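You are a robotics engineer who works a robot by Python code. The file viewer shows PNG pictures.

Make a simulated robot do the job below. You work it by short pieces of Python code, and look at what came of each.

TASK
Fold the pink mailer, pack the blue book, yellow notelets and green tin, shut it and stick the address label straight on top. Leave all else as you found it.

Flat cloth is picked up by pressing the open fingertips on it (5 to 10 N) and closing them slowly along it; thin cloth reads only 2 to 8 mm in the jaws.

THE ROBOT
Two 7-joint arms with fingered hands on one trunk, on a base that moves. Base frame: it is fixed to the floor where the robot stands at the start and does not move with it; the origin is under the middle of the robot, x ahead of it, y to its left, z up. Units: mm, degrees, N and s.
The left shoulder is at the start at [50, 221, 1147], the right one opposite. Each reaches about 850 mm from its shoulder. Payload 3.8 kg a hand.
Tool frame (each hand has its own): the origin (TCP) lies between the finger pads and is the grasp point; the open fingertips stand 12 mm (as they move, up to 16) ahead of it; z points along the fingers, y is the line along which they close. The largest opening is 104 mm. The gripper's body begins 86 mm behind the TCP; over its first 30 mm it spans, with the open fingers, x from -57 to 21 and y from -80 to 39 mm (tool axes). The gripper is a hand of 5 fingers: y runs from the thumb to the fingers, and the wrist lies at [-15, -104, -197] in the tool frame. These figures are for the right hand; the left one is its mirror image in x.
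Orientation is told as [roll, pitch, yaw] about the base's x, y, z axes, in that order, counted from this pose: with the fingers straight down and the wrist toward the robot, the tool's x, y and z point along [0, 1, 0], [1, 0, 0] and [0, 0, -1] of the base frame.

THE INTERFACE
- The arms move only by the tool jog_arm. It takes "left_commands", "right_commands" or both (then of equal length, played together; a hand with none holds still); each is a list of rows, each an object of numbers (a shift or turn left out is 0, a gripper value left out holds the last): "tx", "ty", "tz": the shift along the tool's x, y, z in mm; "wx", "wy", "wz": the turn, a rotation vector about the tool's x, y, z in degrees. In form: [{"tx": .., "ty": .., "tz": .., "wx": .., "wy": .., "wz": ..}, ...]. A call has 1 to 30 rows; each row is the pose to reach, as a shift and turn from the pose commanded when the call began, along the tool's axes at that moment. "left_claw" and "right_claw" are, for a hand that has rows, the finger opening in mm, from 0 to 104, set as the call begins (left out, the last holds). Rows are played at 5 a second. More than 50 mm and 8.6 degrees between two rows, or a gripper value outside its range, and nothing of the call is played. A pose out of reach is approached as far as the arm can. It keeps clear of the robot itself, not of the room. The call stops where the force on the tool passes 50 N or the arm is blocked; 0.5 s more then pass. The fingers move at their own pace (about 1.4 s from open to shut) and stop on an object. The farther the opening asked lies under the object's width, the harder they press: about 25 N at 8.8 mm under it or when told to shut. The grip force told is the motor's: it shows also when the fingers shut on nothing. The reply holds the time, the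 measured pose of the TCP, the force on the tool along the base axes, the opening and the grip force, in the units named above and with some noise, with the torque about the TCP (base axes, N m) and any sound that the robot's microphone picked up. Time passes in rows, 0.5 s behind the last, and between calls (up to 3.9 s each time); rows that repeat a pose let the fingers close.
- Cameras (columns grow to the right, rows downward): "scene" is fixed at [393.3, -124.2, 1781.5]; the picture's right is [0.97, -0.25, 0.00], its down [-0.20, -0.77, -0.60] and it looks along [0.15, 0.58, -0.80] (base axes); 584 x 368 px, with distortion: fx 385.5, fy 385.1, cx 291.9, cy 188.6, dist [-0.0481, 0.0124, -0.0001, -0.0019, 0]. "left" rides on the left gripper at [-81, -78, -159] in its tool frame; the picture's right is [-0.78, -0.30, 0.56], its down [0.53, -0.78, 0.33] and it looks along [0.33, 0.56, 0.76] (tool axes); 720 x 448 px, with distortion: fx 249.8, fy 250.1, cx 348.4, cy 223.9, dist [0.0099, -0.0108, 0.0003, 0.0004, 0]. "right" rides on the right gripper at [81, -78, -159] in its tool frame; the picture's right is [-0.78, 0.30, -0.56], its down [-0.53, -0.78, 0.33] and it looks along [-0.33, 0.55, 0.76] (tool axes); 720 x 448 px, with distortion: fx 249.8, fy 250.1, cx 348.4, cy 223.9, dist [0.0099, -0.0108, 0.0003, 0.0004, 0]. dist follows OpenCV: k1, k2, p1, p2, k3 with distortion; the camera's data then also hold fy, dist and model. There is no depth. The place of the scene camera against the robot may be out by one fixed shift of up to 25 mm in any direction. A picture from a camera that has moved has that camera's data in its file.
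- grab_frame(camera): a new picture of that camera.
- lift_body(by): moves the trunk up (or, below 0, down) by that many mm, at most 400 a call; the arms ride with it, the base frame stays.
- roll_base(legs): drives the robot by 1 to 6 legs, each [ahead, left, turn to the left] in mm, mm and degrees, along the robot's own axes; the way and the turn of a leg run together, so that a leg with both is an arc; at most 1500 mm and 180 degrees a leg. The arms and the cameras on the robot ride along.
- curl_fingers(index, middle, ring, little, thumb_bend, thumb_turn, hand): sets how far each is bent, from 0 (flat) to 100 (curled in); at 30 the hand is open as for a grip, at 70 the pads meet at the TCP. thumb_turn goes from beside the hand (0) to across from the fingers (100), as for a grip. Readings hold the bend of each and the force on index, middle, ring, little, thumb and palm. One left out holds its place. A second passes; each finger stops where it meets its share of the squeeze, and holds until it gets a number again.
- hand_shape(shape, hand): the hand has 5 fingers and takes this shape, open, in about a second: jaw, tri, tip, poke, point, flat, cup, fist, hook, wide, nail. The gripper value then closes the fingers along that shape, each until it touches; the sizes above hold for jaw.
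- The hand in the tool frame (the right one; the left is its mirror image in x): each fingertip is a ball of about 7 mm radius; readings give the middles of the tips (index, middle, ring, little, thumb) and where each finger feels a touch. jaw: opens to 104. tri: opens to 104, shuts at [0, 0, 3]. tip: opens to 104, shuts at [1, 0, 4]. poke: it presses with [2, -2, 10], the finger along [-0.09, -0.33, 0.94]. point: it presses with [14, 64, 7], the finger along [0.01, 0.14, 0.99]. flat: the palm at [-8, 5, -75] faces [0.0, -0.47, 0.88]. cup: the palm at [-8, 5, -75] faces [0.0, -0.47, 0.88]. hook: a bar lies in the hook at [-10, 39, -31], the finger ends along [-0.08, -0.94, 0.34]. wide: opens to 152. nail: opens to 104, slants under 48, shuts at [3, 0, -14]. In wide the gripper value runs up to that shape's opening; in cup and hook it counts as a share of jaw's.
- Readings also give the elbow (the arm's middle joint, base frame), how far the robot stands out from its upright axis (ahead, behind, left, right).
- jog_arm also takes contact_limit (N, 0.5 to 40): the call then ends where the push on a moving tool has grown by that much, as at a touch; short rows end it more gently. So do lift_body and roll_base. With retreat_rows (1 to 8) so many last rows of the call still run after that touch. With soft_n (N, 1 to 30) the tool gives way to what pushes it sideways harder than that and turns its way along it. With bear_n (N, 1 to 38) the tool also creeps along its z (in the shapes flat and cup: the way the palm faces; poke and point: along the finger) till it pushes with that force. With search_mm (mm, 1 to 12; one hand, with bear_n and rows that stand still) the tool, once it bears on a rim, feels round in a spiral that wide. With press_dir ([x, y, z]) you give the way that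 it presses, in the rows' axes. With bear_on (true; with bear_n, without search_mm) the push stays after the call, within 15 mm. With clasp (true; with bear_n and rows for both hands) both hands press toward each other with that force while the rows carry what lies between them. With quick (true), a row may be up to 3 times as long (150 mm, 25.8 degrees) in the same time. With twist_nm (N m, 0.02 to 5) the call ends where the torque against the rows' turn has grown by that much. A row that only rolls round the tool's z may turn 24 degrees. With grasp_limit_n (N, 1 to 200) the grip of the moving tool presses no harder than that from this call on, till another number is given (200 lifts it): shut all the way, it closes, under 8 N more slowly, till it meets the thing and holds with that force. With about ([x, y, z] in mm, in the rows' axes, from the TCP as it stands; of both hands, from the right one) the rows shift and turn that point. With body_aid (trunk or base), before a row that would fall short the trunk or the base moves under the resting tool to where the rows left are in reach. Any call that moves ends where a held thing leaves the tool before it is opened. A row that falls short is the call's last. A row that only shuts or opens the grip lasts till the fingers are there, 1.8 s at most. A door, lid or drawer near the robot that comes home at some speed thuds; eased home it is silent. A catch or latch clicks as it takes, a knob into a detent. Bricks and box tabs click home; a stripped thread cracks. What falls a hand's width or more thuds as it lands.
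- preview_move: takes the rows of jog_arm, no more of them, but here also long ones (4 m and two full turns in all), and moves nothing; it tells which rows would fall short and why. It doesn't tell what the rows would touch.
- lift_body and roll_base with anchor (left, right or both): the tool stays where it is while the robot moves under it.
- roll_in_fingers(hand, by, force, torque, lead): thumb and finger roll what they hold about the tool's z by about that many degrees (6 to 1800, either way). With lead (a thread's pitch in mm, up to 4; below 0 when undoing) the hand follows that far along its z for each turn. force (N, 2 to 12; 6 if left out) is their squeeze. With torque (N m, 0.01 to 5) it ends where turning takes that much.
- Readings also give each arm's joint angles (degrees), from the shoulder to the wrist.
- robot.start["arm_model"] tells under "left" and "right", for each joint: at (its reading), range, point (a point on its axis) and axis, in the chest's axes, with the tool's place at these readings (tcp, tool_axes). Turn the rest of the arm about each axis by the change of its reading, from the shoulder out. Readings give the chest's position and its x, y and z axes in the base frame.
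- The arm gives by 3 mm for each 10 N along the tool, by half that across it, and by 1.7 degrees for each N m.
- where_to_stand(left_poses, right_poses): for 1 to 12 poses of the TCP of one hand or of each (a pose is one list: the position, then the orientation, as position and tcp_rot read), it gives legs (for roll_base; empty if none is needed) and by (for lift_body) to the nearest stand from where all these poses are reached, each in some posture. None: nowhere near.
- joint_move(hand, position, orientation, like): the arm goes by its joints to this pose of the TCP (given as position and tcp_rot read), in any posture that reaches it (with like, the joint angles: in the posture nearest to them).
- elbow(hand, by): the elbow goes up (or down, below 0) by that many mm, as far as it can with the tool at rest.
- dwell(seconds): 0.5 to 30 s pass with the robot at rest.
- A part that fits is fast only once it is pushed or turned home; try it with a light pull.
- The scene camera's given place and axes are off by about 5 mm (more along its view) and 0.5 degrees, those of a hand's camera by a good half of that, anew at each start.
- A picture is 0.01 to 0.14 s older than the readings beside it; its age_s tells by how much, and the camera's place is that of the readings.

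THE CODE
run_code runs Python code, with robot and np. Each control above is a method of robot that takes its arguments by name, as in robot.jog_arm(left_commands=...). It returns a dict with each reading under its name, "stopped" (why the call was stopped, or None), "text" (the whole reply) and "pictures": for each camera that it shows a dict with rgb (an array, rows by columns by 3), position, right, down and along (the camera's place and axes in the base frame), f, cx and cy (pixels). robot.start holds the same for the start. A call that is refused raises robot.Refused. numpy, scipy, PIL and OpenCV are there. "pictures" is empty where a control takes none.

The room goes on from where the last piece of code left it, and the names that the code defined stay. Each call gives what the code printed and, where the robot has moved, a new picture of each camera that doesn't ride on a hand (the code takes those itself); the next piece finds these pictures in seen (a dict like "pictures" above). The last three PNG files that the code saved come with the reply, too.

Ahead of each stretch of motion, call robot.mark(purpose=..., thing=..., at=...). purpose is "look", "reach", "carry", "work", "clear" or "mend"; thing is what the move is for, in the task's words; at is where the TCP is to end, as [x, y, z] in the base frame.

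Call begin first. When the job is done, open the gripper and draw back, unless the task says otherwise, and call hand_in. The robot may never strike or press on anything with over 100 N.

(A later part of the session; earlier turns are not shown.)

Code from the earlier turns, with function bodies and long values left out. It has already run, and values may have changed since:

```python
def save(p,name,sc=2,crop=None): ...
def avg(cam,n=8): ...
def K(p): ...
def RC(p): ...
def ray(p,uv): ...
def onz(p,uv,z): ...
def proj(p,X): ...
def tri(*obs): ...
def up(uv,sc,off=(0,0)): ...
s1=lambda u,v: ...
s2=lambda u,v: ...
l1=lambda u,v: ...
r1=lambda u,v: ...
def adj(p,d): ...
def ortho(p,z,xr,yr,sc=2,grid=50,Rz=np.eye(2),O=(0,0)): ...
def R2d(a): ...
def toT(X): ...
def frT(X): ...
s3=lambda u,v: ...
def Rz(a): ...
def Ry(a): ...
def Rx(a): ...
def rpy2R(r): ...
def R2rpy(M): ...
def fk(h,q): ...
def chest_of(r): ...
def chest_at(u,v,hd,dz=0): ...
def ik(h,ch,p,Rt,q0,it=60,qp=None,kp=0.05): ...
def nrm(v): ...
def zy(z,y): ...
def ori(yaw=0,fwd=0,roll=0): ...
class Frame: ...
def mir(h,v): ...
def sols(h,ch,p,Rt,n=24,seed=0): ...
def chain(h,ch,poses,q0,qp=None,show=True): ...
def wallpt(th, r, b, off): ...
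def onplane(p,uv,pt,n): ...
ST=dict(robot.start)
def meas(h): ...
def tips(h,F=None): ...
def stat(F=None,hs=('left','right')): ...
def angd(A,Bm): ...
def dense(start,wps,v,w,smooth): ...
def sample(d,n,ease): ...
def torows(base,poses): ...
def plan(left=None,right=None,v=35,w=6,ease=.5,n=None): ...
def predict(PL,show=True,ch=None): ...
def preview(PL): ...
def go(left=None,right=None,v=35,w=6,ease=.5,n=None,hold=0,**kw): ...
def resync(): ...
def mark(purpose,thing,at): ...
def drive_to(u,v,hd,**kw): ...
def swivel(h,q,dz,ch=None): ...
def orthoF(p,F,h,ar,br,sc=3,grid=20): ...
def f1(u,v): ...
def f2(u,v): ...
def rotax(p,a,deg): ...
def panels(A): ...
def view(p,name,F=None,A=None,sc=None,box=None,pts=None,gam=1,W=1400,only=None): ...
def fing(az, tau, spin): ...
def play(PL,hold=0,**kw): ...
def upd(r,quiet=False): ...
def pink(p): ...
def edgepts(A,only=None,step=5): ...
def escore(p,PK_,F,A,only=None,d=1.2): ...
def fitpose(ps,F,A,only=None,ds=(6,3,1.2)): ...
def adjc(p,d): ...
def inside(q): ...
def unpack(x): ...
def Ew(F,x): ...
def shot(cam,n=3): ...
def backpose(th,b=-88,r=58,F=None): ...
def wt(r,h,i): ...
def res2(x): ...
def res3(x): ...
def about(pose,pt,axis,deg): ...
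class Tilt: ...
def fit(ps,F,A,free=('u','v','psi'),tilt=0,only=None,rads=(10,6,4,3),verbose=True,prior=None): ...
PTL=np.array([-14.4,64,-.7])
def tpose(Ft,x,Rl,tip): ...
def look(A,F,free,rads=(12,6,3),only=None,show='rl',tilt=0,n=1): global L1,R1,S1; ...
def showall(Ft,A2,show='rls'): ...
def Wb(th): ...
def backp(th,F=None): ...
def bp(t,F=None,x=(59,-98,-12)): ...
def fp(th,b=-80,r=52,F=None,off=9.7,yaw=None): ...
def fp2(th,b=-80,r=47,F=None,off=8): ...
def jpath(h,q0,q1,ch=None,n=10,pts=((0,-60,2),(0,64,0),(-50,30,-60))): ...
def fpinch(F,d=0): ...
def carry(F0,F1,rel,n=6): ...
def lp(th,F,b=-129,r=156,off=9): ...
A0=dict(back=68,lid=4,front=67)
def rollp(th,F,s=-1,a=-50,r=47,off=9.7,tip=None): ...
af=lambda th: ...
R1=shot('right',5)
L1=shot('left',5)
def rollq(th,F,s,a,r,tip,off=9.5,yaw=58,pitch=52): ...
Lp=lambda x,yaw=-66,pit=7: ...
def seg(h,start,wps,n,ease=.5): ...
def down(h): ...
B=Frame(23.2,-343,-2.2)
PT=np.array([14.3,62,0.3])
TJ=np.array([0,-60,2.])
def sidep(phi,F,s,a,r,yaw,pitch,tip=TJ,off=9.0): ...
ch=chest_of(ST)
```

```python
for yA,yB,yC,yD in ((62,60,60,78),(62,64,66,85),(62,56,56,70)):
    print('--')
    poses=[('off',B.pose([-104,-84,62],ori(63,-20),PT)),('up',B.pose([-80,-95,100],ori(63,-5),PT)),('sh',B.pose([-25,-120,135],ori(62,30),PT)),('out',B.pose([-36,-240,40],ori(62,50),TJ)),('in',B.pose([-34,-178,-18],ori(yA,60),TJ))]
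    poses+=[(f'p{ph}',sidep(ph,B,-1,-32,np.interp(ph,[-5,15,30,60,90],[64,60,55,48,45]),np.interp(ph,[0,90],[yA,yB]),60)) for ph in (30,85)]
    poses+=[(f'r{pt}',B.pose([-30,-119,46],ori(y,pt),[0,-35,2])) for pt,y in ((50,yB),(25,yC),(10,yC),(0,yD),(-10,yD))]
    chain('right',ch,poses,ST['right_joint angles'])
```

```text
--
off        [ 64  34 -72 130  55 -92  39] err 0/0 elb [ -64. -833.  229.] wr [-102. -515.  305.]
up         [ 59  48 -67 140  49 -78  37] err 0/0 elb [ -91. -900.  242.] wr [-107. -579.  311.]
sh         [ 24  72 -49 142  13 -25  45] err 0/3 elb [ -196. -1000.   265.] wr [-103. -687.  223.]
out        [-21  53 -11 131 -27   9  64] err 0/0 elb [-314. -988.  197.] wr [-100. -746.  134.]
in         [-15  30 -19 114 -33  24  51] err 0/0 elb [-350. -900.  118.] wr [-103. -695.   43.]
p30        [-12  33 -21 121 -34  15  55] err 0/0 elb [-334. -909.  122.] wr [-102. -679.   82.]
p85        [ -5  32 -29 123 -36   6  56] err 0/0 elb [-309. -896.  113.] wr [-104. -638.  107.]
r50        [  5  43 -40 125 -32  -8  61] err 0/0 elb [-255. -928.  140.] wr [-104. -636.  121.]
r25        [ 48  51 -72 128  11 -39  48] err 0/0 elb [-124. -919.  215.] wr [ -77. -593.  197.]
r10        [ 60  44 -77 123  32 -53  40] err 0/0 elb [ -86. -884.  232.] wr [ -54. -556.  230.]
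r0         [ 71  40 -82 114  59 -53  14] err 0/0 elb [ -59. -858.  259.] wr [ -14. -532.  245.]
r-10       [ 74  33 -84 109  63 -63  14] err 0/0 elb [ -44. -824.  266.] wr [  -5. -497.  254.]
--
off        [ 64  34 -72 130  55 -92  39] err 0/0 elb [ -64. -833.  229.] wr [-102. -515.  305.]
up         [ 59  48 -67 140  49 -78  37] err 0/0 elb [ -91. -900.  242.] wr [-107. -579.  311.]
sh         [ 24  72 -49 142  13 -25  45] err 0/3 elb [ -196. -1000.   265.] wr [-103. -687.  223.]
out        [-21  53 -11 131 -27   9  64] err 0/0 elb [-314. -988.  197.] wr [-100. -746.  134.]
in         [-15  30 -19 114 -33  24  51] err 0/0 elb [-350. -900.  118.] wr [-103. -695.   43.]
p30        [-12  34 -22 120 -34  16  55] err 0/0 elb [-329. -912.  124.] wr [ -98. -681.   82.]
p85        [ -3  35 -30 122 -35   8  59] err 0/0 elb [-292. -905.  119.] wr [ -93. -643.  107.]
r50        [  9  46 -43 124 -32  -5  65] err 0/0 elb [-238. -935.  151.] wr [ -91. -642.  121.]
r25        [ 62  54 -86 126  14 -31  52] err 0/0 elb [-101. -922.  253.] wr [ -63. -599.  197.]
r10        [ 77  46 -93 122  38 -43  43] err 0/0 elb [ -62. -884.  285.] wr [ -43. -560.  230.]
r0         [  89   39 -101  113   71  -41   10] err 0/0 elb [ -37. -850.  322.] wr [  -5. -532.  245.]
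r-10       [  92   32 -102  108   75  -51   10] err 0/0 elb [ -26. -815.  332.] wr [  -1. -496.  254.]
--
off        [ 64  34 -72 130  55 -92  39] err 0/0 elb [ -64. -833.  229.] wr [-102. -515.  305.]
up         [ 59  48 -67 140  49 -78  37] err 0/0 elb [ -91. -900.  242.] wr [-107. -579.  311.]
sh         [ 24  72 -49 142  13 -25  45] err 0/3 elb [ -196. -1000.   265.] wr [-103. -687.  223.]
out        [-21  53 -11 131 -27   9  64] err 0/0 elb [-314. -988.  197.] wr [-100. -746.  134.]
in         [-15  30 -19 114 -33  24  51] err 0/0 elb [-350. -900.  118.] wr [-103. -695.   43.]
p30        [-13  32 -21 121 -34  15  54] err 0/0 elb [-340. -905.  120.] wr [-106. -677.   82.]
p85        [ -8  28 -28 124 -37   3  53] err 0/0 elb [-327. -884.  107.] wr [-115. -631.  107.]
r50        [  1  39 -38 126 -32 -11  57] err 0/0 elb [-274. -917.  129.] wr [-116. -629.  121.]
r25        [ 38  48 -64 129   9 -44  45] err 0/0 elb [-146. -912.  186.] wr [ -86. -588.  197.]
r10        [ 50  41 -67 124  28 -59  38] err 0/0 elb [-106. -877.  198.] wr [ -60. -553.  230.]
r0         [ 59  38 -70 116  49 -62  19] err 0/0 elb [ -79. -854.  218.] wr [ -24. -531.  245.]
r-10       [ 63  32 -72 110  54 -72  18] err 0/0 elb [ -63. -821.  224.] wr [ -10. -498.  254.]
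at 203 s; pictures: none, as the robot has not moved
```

```python
pin=B.pose([-34,-178,-15],ori(62,60),TJ)
mark('reach','pink mailer, right side wall',pin[0])
wp=[B.pose([-102,-84,62],ori(63,-20),PT),B.pose([-78,-92,100],ori(63,-8),PT),B.pose([-10,-110,146],ori(62,30),PT)]
PL=plan(right=wp,v=28,w=7,ease=.5); predict(PL); r=play(PL)
upd(robot.hand_shape(shape='jaw',hand='right')); print(ST['right_fingertips'])
A0.update(efR=82,front=69)
Bq,A1=look(A0,B,('efR','ebR','front','back','rollR'),rads=(10,6,3),show='rl')
```

```text
pred right 9 rows; err 0.0 q [ 36  71 -57 140  17 -27  46] elb [-177. -992.  269.] elb v -992.0 -832.0 wr v max -511.0 wr [ -88. -677.  234.]
  right off 3.8 mm 0.2 deg, force 1.1
[[5.8, 59.0, 2.3], [-11.9, 49.6, 5.2], [-27.2, 51.1, 1.5], [-44.3, 46.5, -13.9], [1.0, -54.6, 2.7]]
{'efR': -0.6, 'ebR': 81.1, 'front': 71.3, 'back': 60.6, 'rollR': 54.8} n [363, 184, 330] med 0.66
t 206.2 base [56.1, 1.1, 38.0] chest [64.1, 3.4, 1151.1]
left tcp [ 6.8 70.4 -0.6] rpy [ -0.1  -8.4 -57.4] F [-1.  -0.  16.7] gap 96.0 point ff [16.8, 0.0, 0.1, 0.0, 0.1, 0.1]
   idx [28.9 11.   8.6] thumb [ 6.7 37.9 30.3] q [ 26  32 -17  94  74 -76 -57] elbT [-347. -153.  137.]
right tcp [ -23.2 -167.5  113.7] rpy [  0.1 -29.8  62. ] F [-0.4  0.5 -0.7] gap 95.4 jaw ff [0.1, 0.0, 0.1, 0.0, 0.0, 0.0]
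   idx [  -3.7 -118.6  141. ] thumb [ -45.7 -207.7   84.2] q [ 35  72 -56 141  16 -26  46] elbT [-182. -990.  270.]
at 206 s; pictures: scene, r.png, l.png
```

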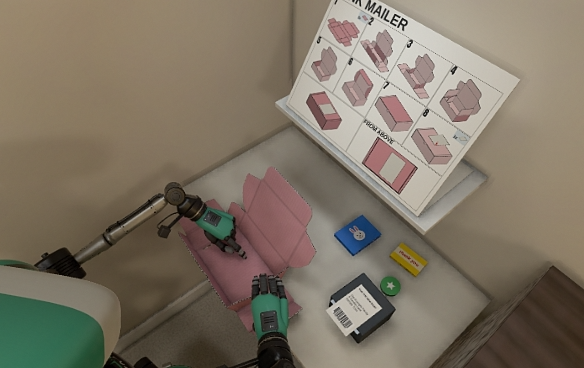

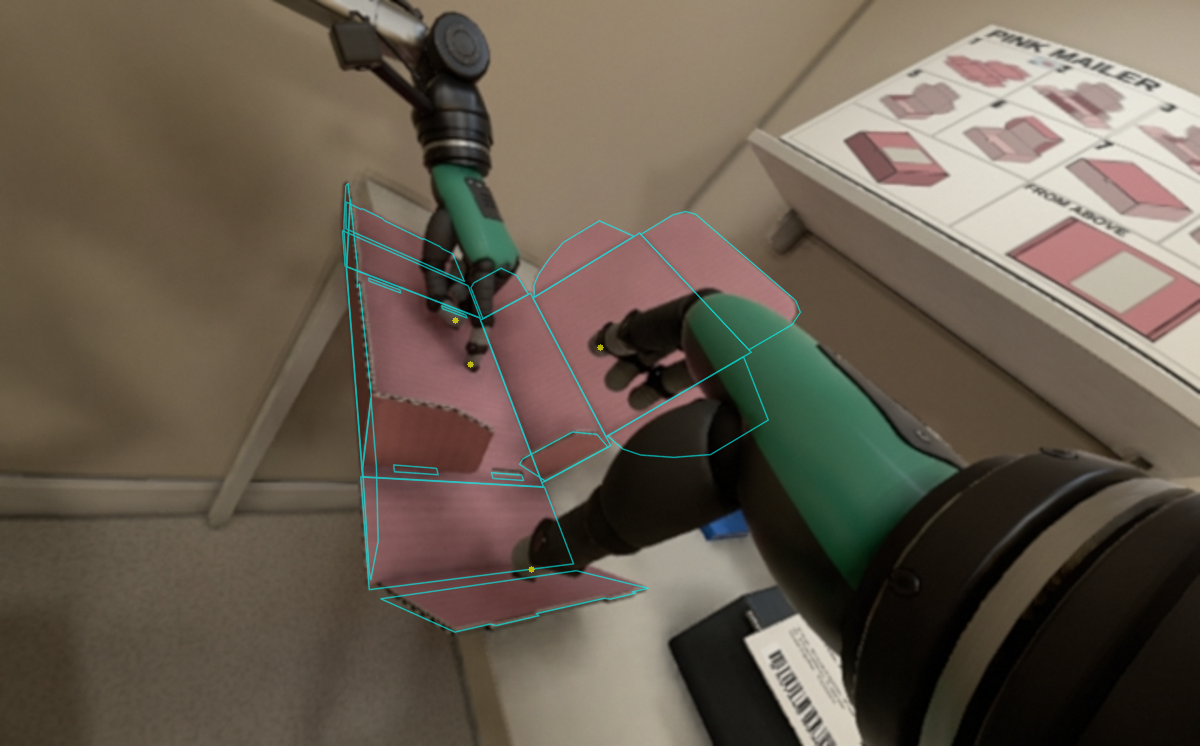

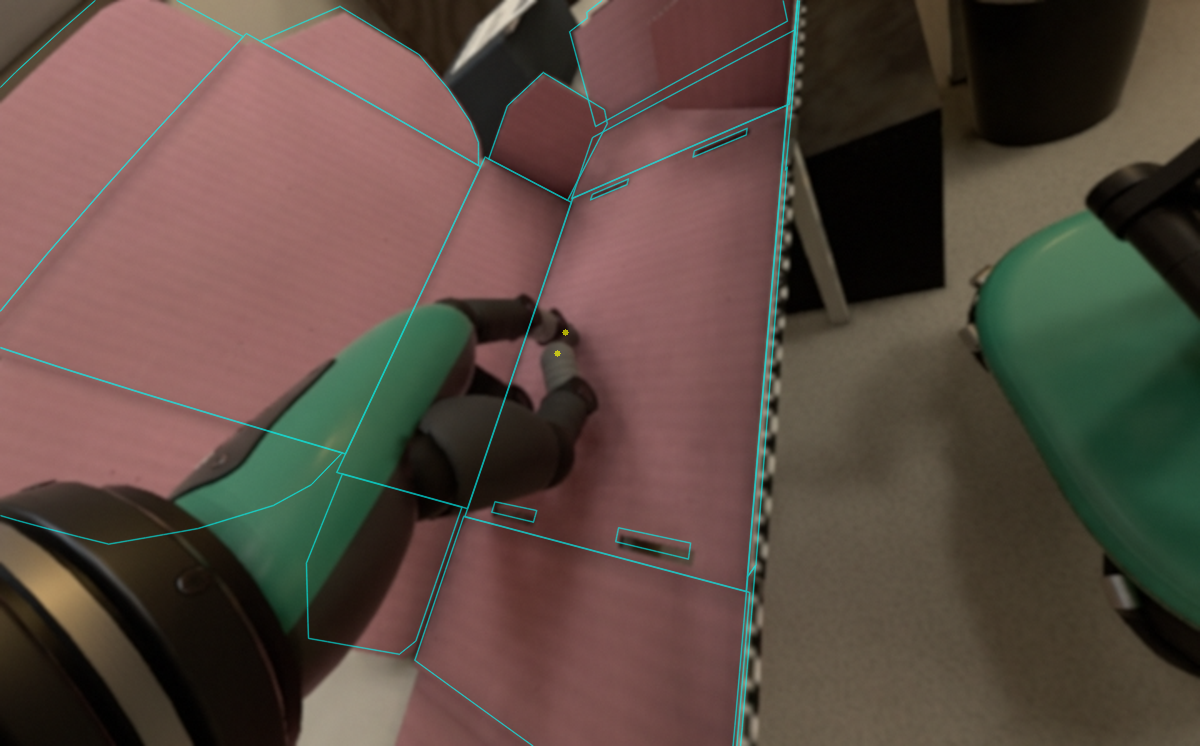

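```python
A0.update(efR=70,front=71,back=61,ebR=81,rollR=55)
rf=lambda ph: np.interp(ph,[-5,15,30,60,90],[64,60,55,48,45])
wp=[B.pose([-40,-240,68],ori(62,42),TJ),B.pose([-36,-238,36],ori(62,52),TJ),B.pose([-35,-215,2],ori(62,58),TJ),pin]
PL=plan(right=wp,v=22,w=6,ease=.5); predict(PL); r=play(PL,right_claw=104)
print(tips('right',B)[4].round(1),ST['right_force'],ST['right_finger forces'],ST['right_fingertips'][4])
assert np.linalg.norm(ST['right_force'])<3 and not r['stopped']
wp=[sidep(ph,B,-1,-32,rf(ph),62,60) for ph in (0,12,25,40)]
mark('work','pink mailer, right side wall',sidep(86,B,-1,-32,45,62,60)[0])
r=go(right=wp,v=8,ease=.3)
A0.update(sideR=42)
Bq,A1=look(A0,B,('u','v','psi','sideR','rollR'),rads=(10,6,3),show='rl'); print(ST['right_fingertips'][4],ST['right_touch'])
```

```text
pred right 8 rows; err 0.0 q [-16  26 -16 115 -42  26  58] elb [-362. -888.  114.] elb v -1014.0 -888.0 wr v max -695.0 wr [-103. -695.   46.]
  right off 2.7 mm 0.2 deg, force 0.9
[ -35.9 -176.7  -16. ] [-0.4, 0.8, 0.2] [0.1, 0.0, 0.0, 0.0, 0.2, 0.1] [0.2, -59.3, 1.5]
  right off 2.9 mm 0.5 deg, force 3.2
{'u': 24.2, 'v': -341.8, 'psi': -2.2, 'sideR': 42.5, 'rollR': 54.6} n [295, 173, 329] med 0.92
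t 210.7 base [56.2, 1.1, 38.0] chest [64.4, 3.3, 1150.4]
left tcp [ 6.1 68.7 -0.3] rpy [  0.   -8.5 -57.3] F [ 0.2 -1.1 17.9] gap 96.0 point ff [17.4, 0.0, 0.0, 0.1, 0.0, 0.1]
   idx [26.9  9.8  9.1] thumb [ 6.  36.3 30.7] q [ 26  32 -17  94  74 -76 -57] elbT [-346. -153.  133.]
right tcp [ -18.2 -132.9   83.8] rpy [  0.2 -59.5  61.9] F [-0.4 -3.1 -0.7] gap 97.5 jaw ff [0.1, 0.0, 0.0, 0.1, 2.2, 0.0]
   idx [  -8.3 -102.   133.5] thumb [ -31.2 -157.4   32.1] q [-12  31 -20 122 -48  15  68] elbT [-337. -900.  119.]
[-0.1, -58.6, 2.3] [None, None, None, None, [2.9, -50.8, -4.9]]
at 211 s; pictures: scene, r.png, l.png
```

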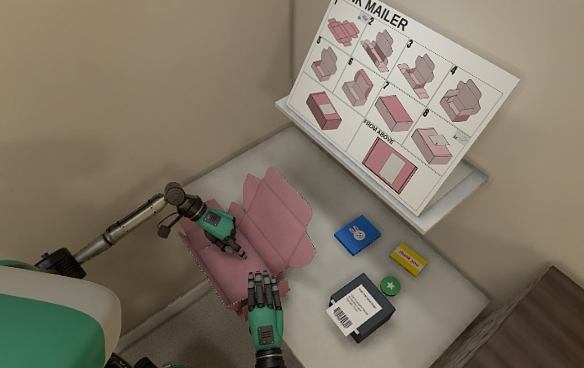

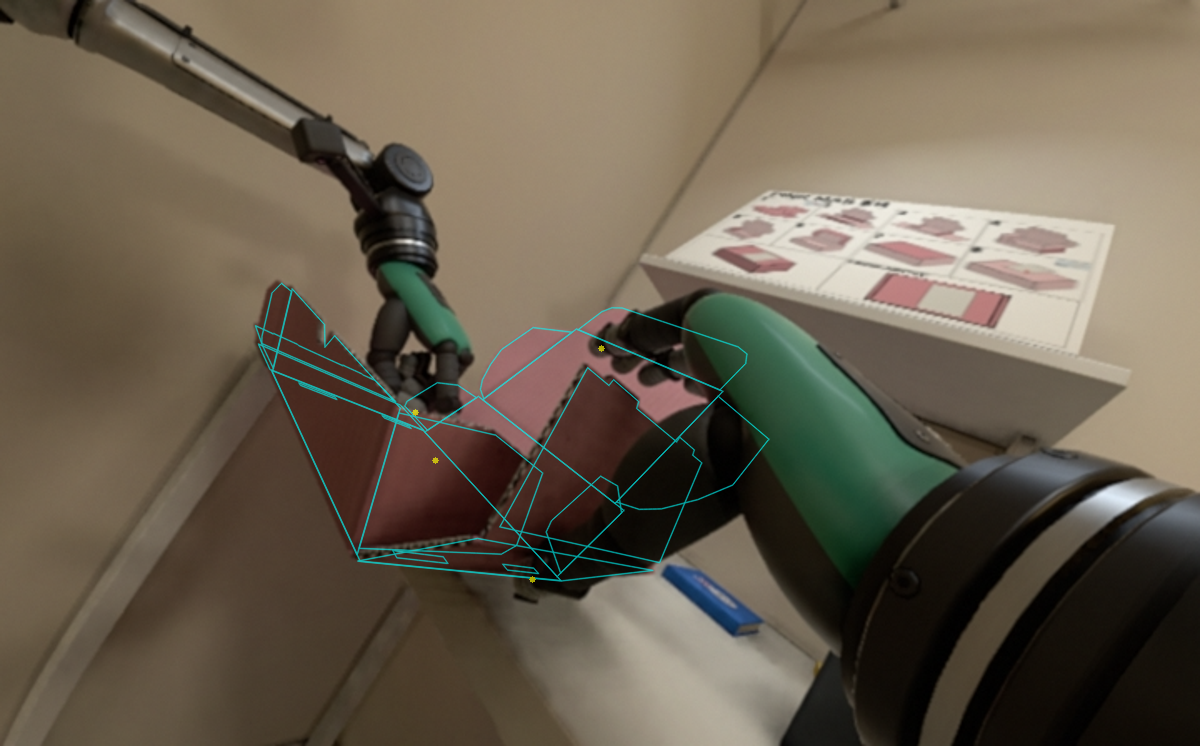

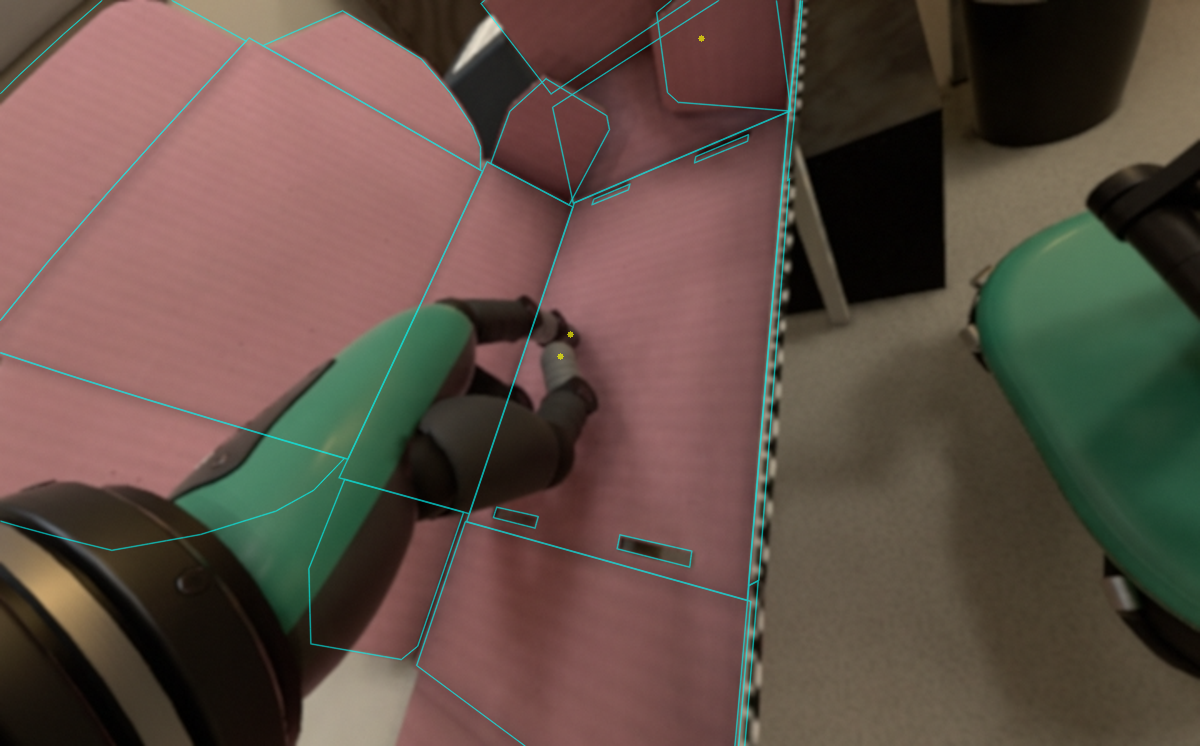

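```python
B=Frame(23.8,-342.4,-2.2)
wp=[sidep(ph,B,-1,-32,rf(ph),62,60) for ph in (52,64,75,85)]
r=go(right=wp,v=8,ease=.4,hold=1)
A0.update(sideR=85,efR=88,ebR=88)
Bq,A1=look(A0,B,('sideR','rollR','front','back'),rads=(10,6,3),show='rls'); print(ST['right_fingertips'][4],ST['right_touch'],ST['right_mean force'])
```

```text
right off 2.3 mm 0.1 deg, force 2.0
{'sideR': 86.5, 'rollR': 48.5, 'front': 68.9, 'back': 60.7} n [352, 114, 322] med 0.79
t 214.6 base [56.2, 1.1, 38.0] chest [64.4, 3.3, 1150.4]
left tcp [ 6.2 69.5 -0.5] rpy [  0.   -8.5 -57.3] F [-0.4  0.4 17.7] gap 96.0 point ff [17.2, 0.0, 0.0, 0.0, 0.0, 0.0]
   idx [27.1 10.6  8.9] thumb [ 6.1 37.1 30.5] q [ 26  32 -17  94  74 -76 -57] elbT [-346. -153.  133.]
right tcp [-18.8 -99.  101.1] rpy [  0.  -60.   61.9] F [ 0.3 -2.  -0.4] gap 94.7 jaw ff [0.0, 0.0, 0.0, 0.1, 2.1, 0.0]
   idx [ -9.1 -68.5 151. ] thumb [ -31.8 -123.6   50.3] q [ -5  32 -28 123 -50   8  70] elbT [-305. -891.  111.]
[-0.1, -57.9, 1.3] [None, None, None, None, [2.2, -55.3, 5.1]] [-0.76, -0.28, 0.05]
at 215 s; pictures: scene, r.png, l.png, s.png
```

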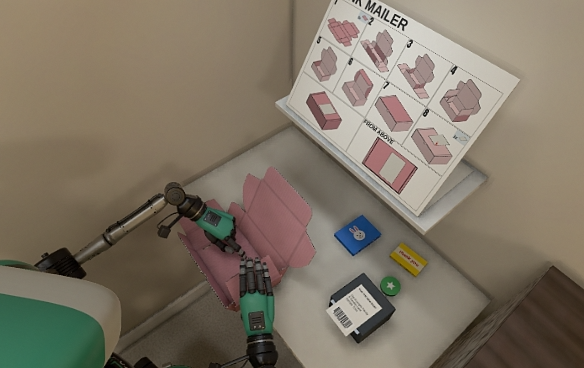

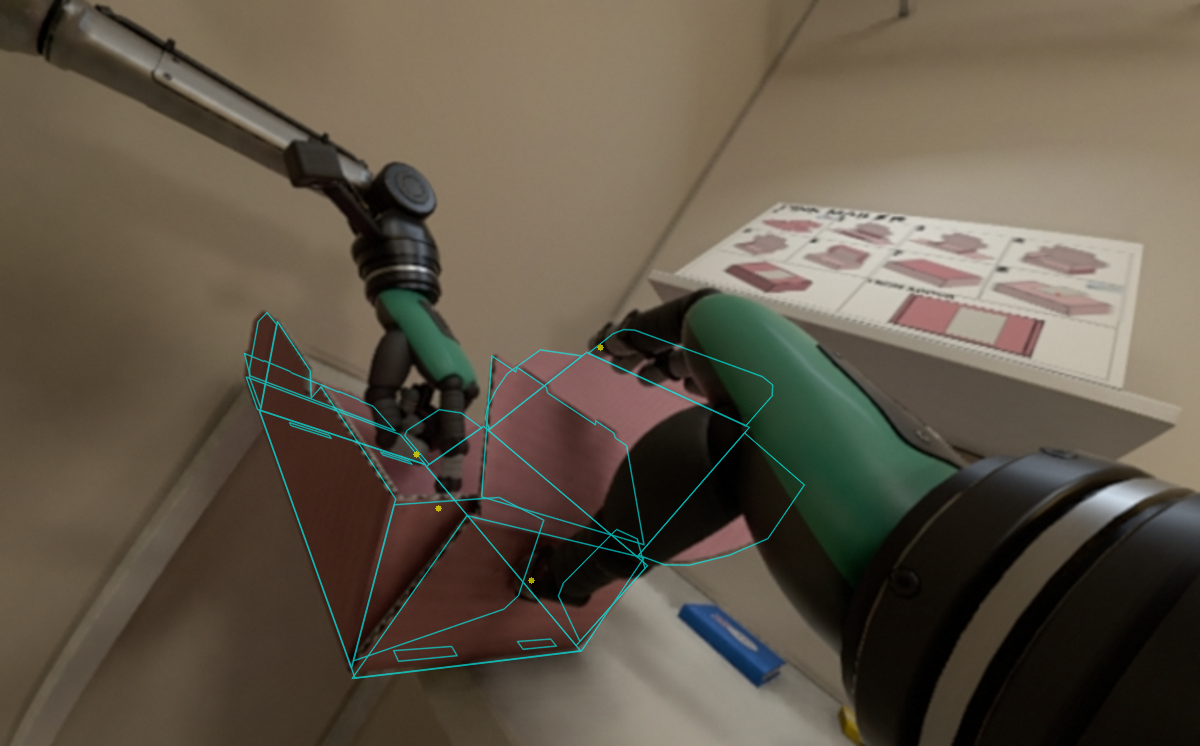

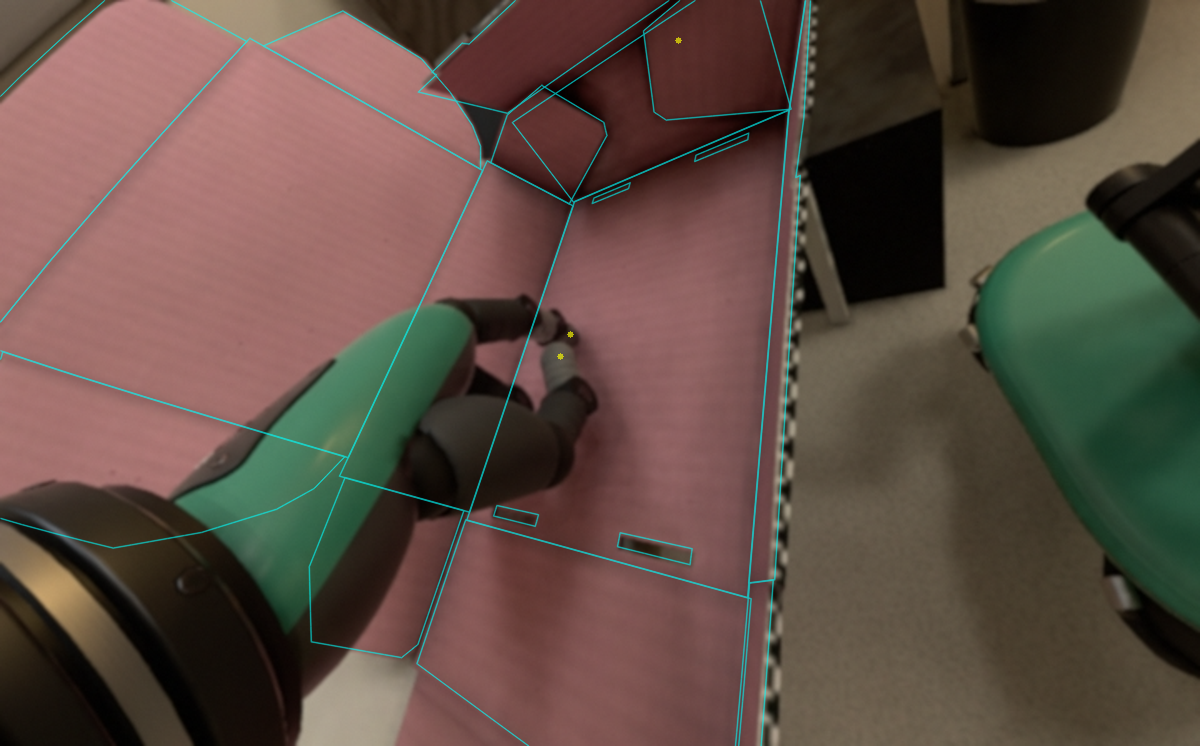

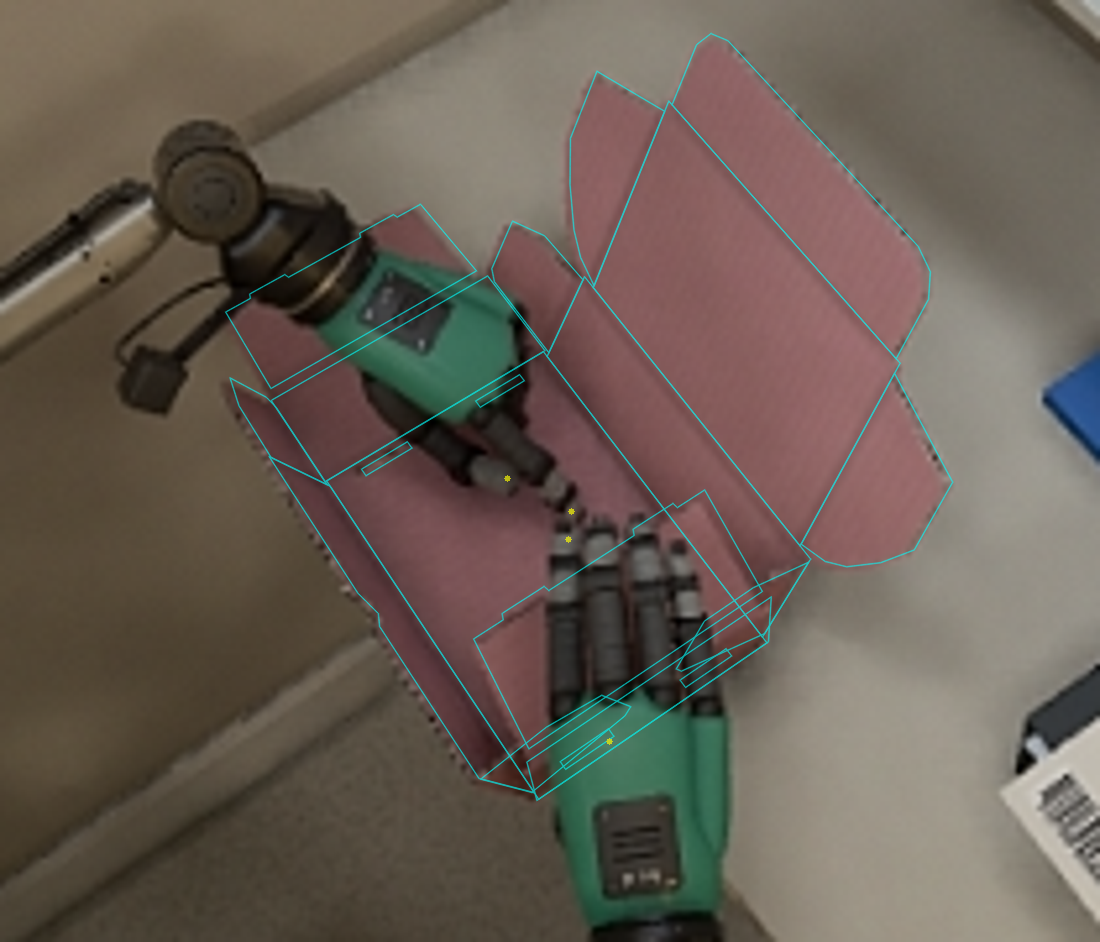

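```python
T60=np.array([0,-37,4.])
th_=[-32,-122,48]
Rs=[B.pose([-32,-123.5,49],ori(62,60),[0,-46,3]),B.pose([-32,-123,48],ori(62,59),T60),B.pose(th_,ori(62,57),T60)]+[B.pose(th_,ori(62,p_),T60) for p_ in (53,48,43,38,34,31,30)]
PL={'right':Rs}; predict(PL)
mark('work','pink mailer, right inner wall',Rs[-1][0])
r=play(PL,hold=2,right_claw=60)
A0.update(sideR=89,rollR=85)
Bq,A1=look(A0,B,('sideR','rollR','front','back'),rads=(10,6,3),show='rls'); print(ST['right_fingertips'],ST['right_touch'],ST['right_mean force']); print(tips('right',B).round(1))
```

```text
pred right 10 rows; err 0.0 q [ 54  55 -80 129   0 -32  61] elb [-119. -932.  236.] elb v -948.0 -892.0 wr v max -608.0 wr [ -80. -608.  189.]
  right off 4.9 mm 1.5 deg, force 7.2
{'sideR': 76.6, 'rollR': 86.0, 'front': 68.2, 'back': 63.3} n [304, 94, 306] med 0.75
t 217.8 base [56.1, 1.1, 38.1] chest [62.7, 2.4, 1150.7]
left tcp [ 6.4 70.7 -0.7] rpy [ -0.1  -8.5 -57.3] F [ 0.5 -0.9 16.2] gap 96.0 point ff [16.3, 0.1, 0.1, 0.1, 0.1, 0.0]
   idx [28.5 10.5  8.4] thumb [ 6.3 38.4 30.3] q [ 26  32 -17  94  73 -76 -57] elbT [-346. -150.  136.]
right tcp [-19.1 -95.6  74.7] rpy [ -0.9 -31.1  63.2] F [-4.9  1.4  5.1] gap 74.6 jaw ff [7.0, 8.5, 9.6, 0.1, 13.4, 0.1]
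   idx [ -9.6 -60.8  91. ] thumb [ -35.  -131.2   48.2] q [ 52  55 -79 129  -1 -31  60] elbT [-123. -931.  236.]
[[7.3, 38.7, 4.2], [-9.5, 46.9, 4.7], [-26.2, 42.6, -0.1], [-43.5, 40.5, -11.9], [-1.8, -47.0, 2.6]] [[4.9, 34.0, 3.1], [-11.0, 42.1, 3.2], [-23.3, 45.3, 6.6], None, [-0.2, -41.0, 3.5]] [-5.09, -0.38, 4.5]
[[  -9.6  -60.8   91. ]
 [   8.6  -62.    95. ]
 [  20.6  -75.1   97.1]
 [  32.3  -90.   106.4]
 [ -35.  -131.2   48.2]]
at 218 s; pictures: scene, r.png, l.png, s.png
```

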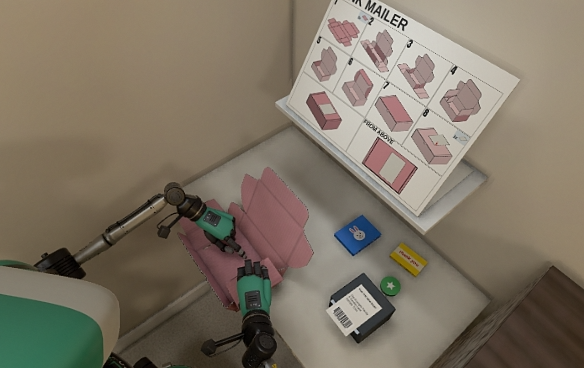

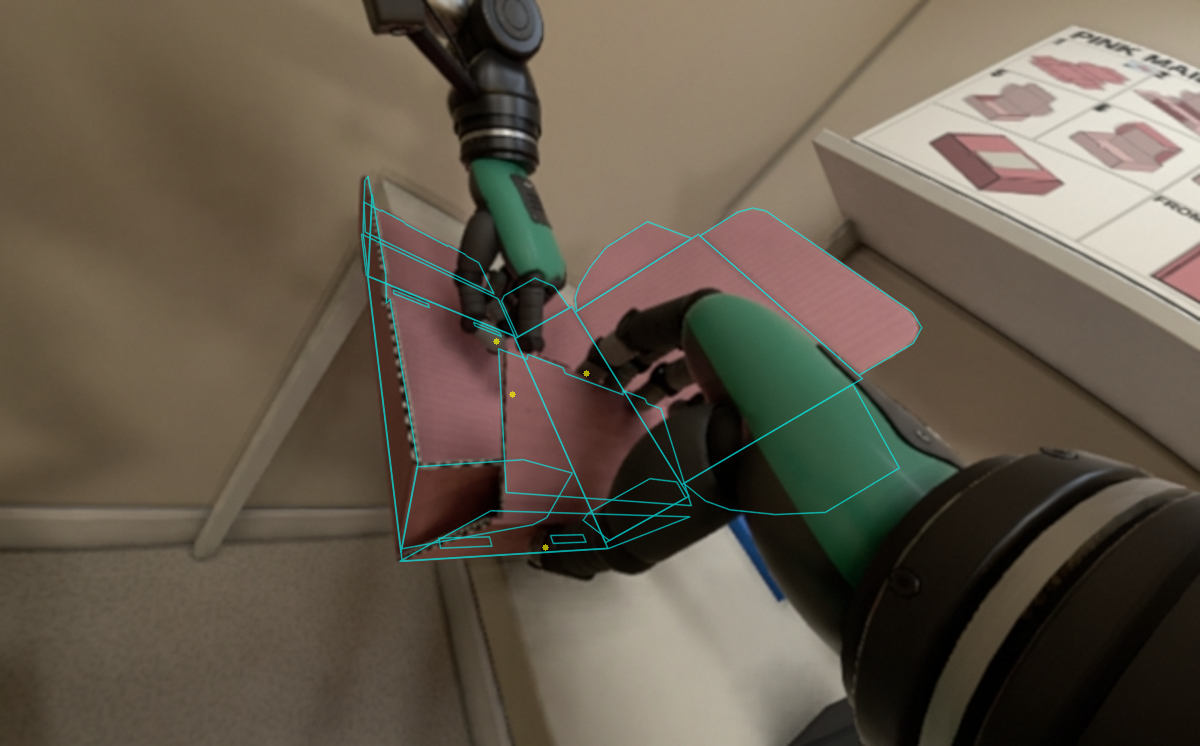

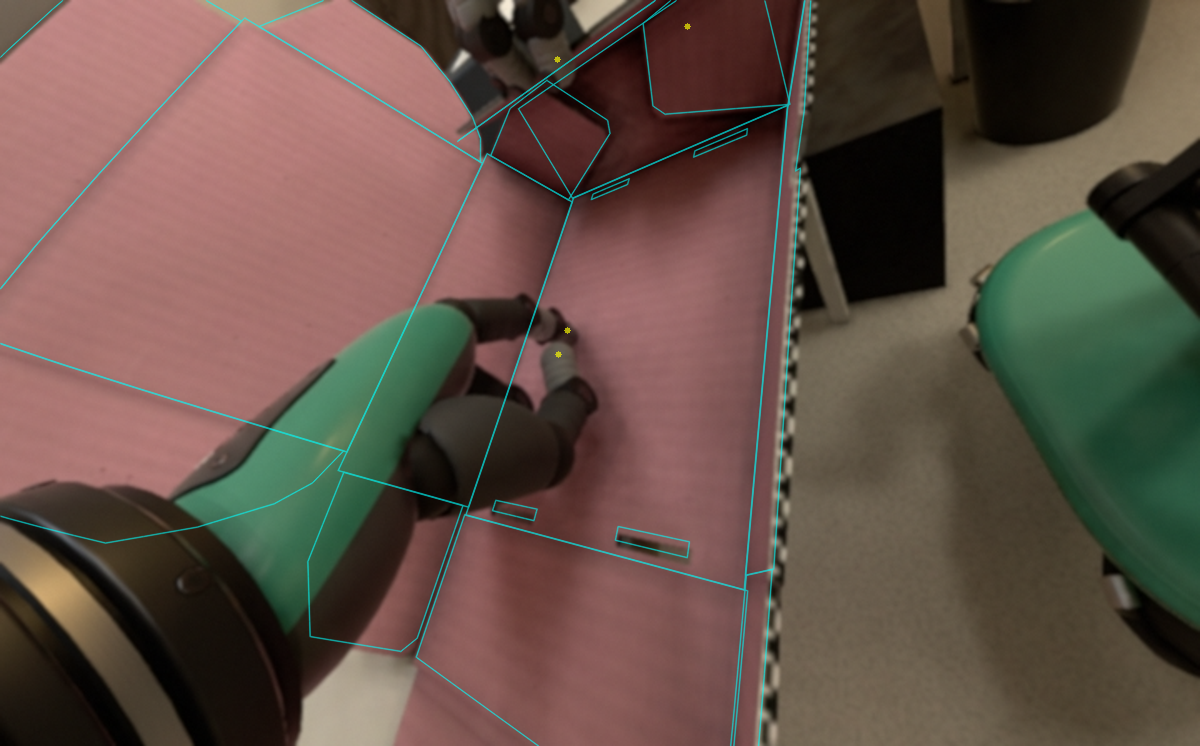

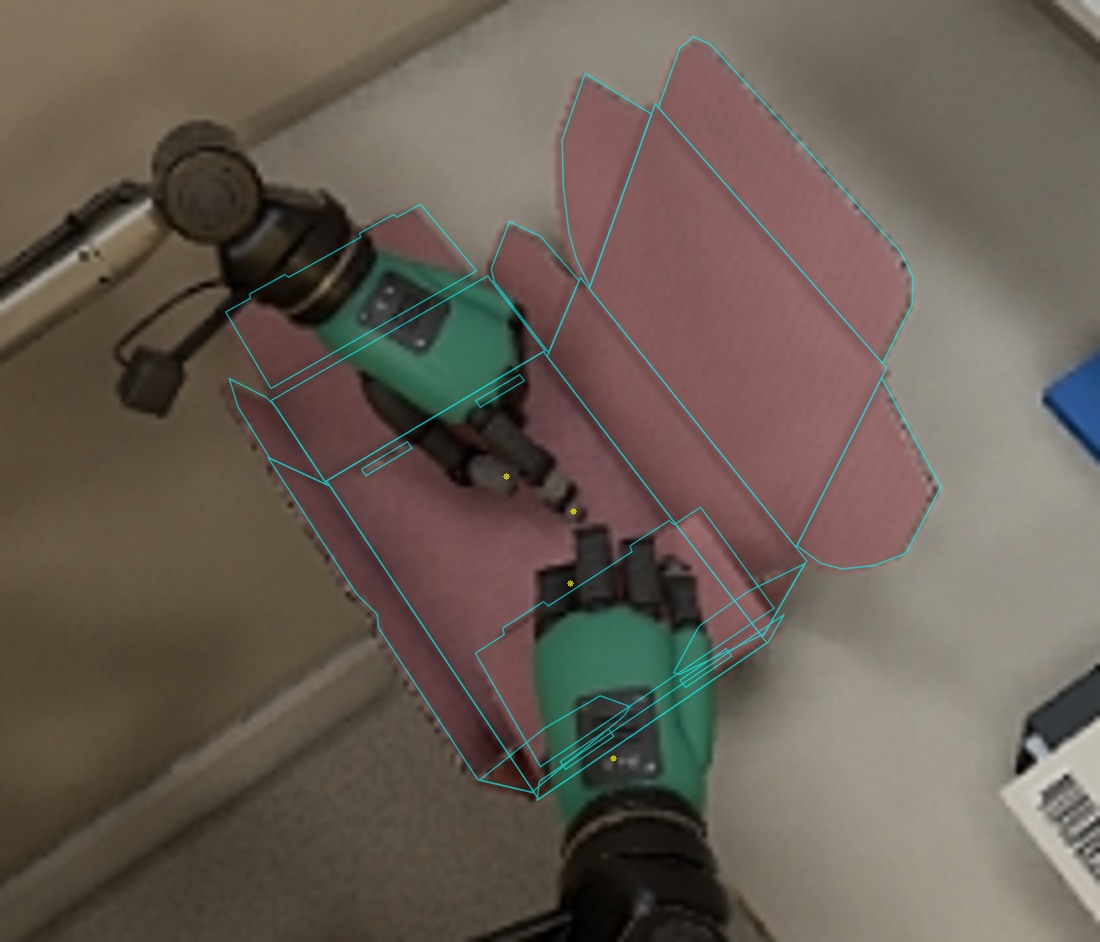

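```python
A0.update(A1)
upd(robot.dwell(seconds=2))
Bq,A1=look(A0,B,('sideR','rollR','front','back'),rads=(4,3),show='',n=3); print(ST['right_fingertips'],ST['right_mean force'])
view(R1,'r.png',box=(210,180,450,360),W=1400,gam=.7); view(L1,'l.png',box=(250,0,510,150),W=1400,gam=.6);
```

```text
{'sideR': 77.3, 'rollR': 85.4, 'front': 68.5, 'back': 63.3} n [311, 98, 309] med 0.74
t 219.8 base [56.1, 1.1, 38.0] chest [63.0, 2.1, 1150.7]
left tcp [ 6.5 70.6 -0.5] rpy [ -0.1  -8.6 -57.2] F [ 0.7 -1.2 16.8] gap 0.3 point ff [16.8, 0.1, 0.0, 0.0, 0.0, 0.0]
   idx [27.7 11.2  8.3] thumb [ 6.4 38.3 30.5] q [ 26  32 -17  94  73 -76 -57] elbT [-347. -152.  135.]
right tcp [-19.7 -96.9  74.3] rpy [ -1.2 -30.7  63.2] F [-4.3 -0.3  3. ] gap 72.3 jaw ff [10.9, 10.6, 9.4, 0.0, 21.9, 0.0]
   idx [-10.1 -62.   90.3] thumb [ -34.2 -130.7   48.4] q [ 53  56 -79 129   0 -31  59] elbT [-122. -934.  237.]
[[7.3, 38.7, 4.2], [-10.2, 45.7, 4.1], [-26.2, 42.6, -0.1], [-43.5, 40.5, -11.9], [-2.2, -44.8, 3.6]] [-4.58, -2.09, 3.91]
at 220 s; pictures: scene, r.png, l.png
```

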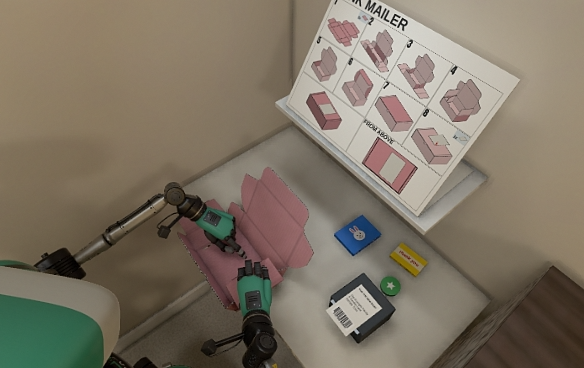

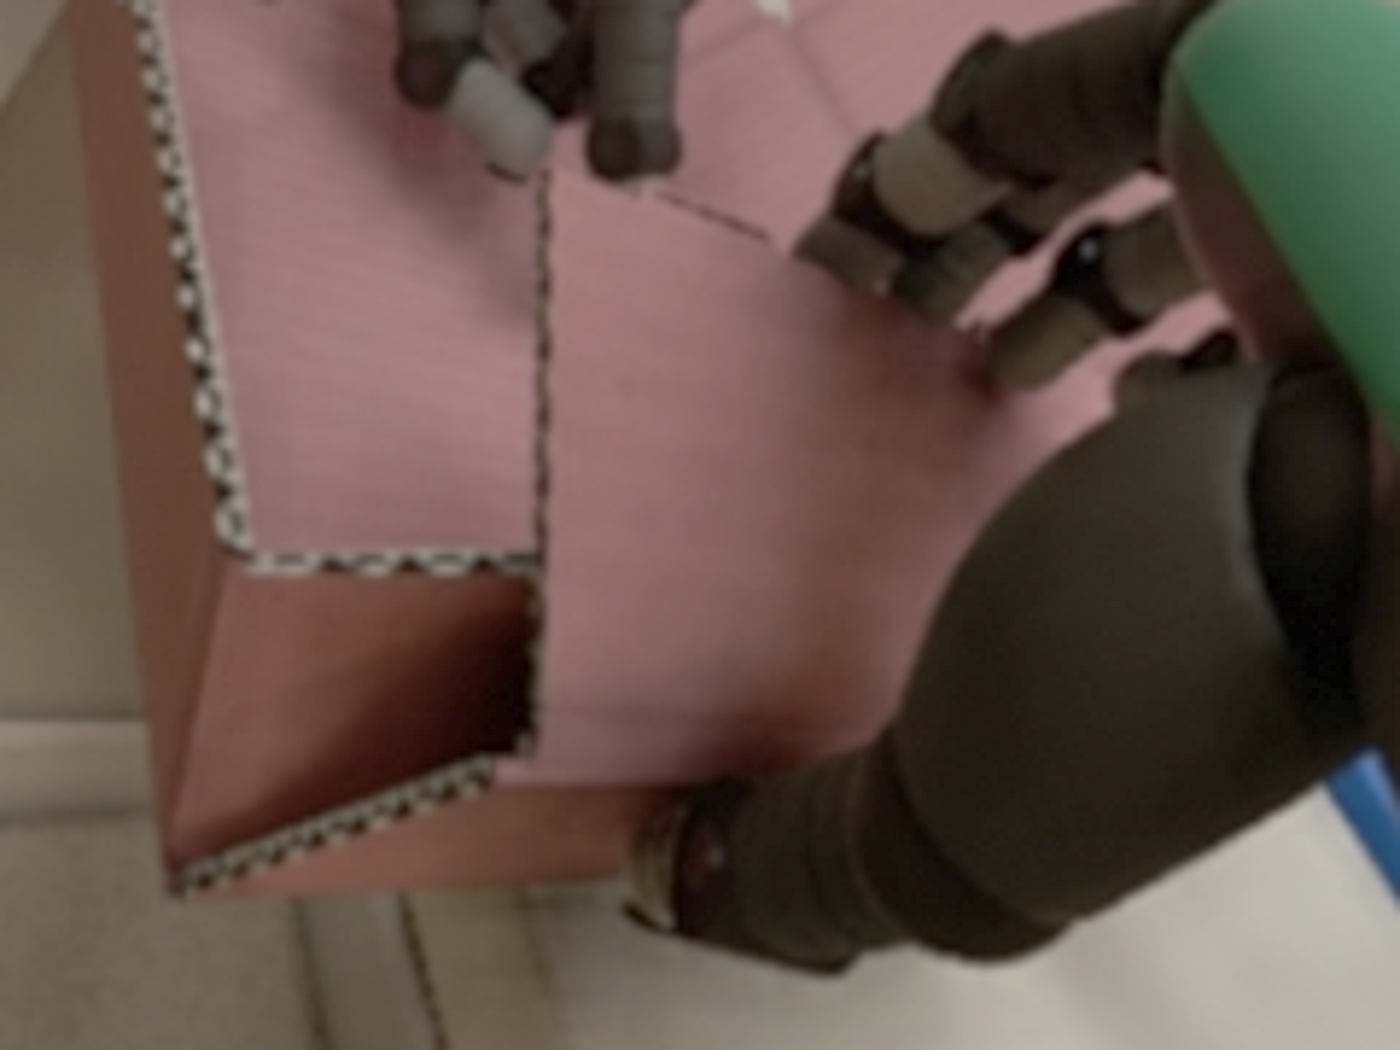

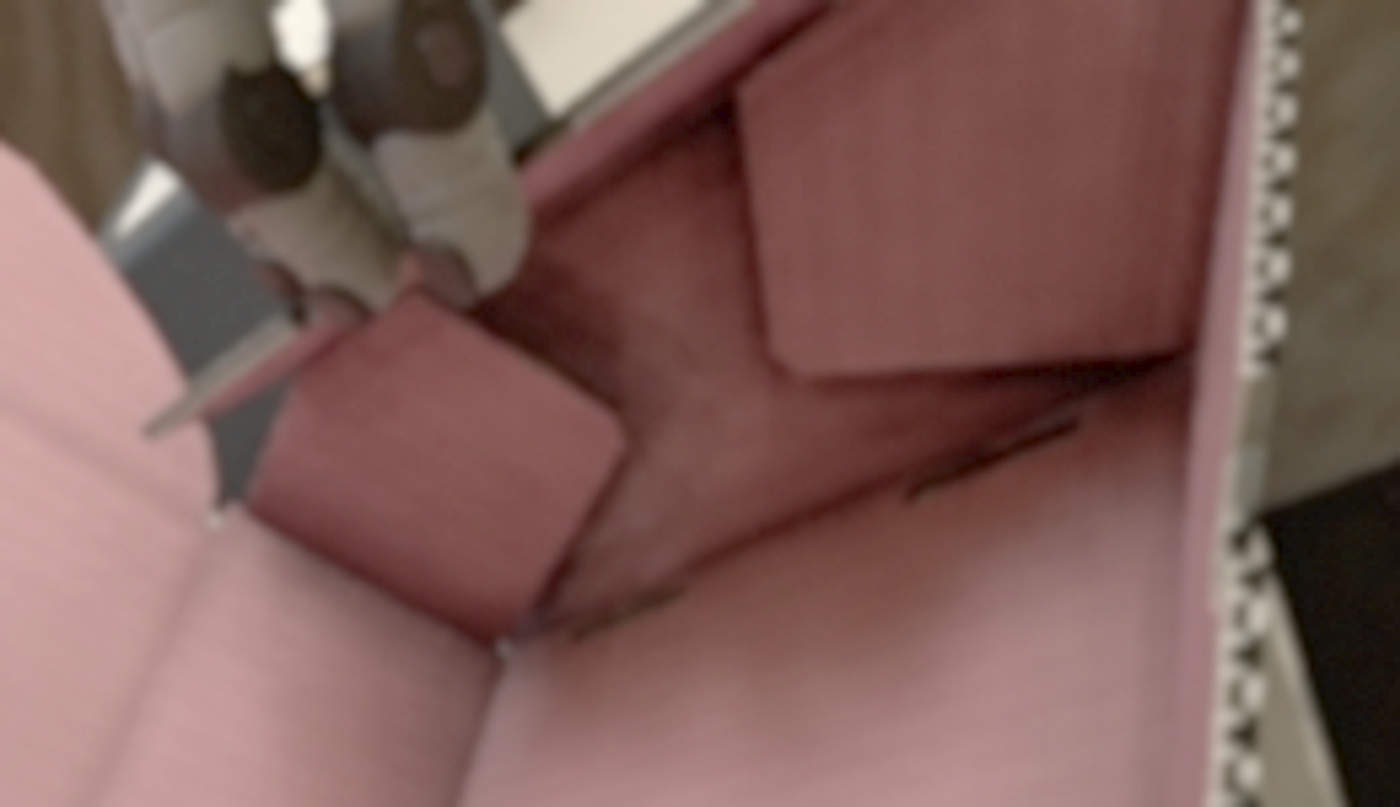

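```python
A0.update(A1); ch=chest_of(ST)
for yw in (10,0,20):
    print('--',yw)
    poses=[('up',B.pose([28,20,50],ori(-52,6),PTL)),('mid',B.pose([0,95,95],ori(-20,8),[0,0,0])),('sh',B.pose([-15,115,120],ori(yw,10),[0,0,0])),('thumb',B.pose([-103,112,48],ori(yw,12),[0,-85,-14])),('push',B.pose([-80,112,50],ori(yw,12),[0,-85,-14])),('idx',B.pose([-80,112,50],ori(yw,-1),[0,-85,-14]))]
    chain('left',ch,poses,ST['left_joint angles'])
```

```text
-- 10
up         [ 27  35 -15 101  71 -79 -46] err 0/0 elb [-352. -139.  145.] wr [ -34. -154.  228.]
mid        [ 19  36  -9 119  50 -74  -9] err 0/0 elb [-384. -139.  139.] wr [ -88. -184.  276.]
sh         [ 15  32  -8 131  22 -82  21] err 0/0 elb [-395. -159.  123.] wr [-125. -231.  296.]
thumb      [  4  32  -7 127  18 -67  20] err 0/0 elb [-441. -170.  116.] wr [-133. -219.  223.]
push       [  9  31 -10 122  18 -68  19] err 0/0 elb [-417. -172.  114.] wr [-110. -220.  225.]
idx        [ 19  30 -14 115  23 -80  18] err 0/0 elb [-375. -168.  120.] wr [ -70. -215.  234.]
-- 0
up         [ 27  35 -15 101  71 -79 -46] err 0/0 elb [-352. -139.  145.] wr [ -34. -154.  228.]
mid        [ 19  36  -9 119  50 -74  -9] err 0/0 elb [-384. -139.  139.] wr [ -88. -184.  276.]
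sh         [ 14  35  -5 129  34 -78  12] err 0/0 elb [-402. -147.  130.] wr [-123. -207.  296.]
thumb      [  4  33  -6 125  28 -64   9] err 0/0 elb [-441. -166.  119.] wr [-131. -209.  223.]
push       [ 10  31  -9 121  27 -65   9] err 0/0 elb [-416. -168.  116.] wr [-108. -210.  225.]
idx        [ 20  31 -14 114  30 -78   9] err 0/0 elb [-374. -163.  123.] wr [ -67. -212.  234.]
-- 20
up         [ 27  35 -15 101  71 -79 -46] err 0/0 elb [-352. -139.  145.] wr [ -34. -154.  228.]
mid        [ 19  36  -9 119  50 -74  -9] err 0/0 elb [-384. -139.  139.] wr [ -88. -184.  276.]
sh         [ 16  29 -12 132  11 -88  30] err 0/0 elb [-385. -173.  115.] wr [-122. -255.  296.]
thumb      [  4  31  -9 127   9 -71  30] err 0/0 elb [-439. -175.  113.] wr [-134. -230.  223.]
push       [ 10  30 -11 123   9 -72  29] err 0/0 elb [-415. -177.  111.] wr [-111. -231.  225.]
idx        [ 18  28 -13 115  17 -83  26] err 0/0 elb [-376. -174.  116.] wr [ -72. -218.  234.]
at 220 s; pictures: none, as the robot has not moved
```

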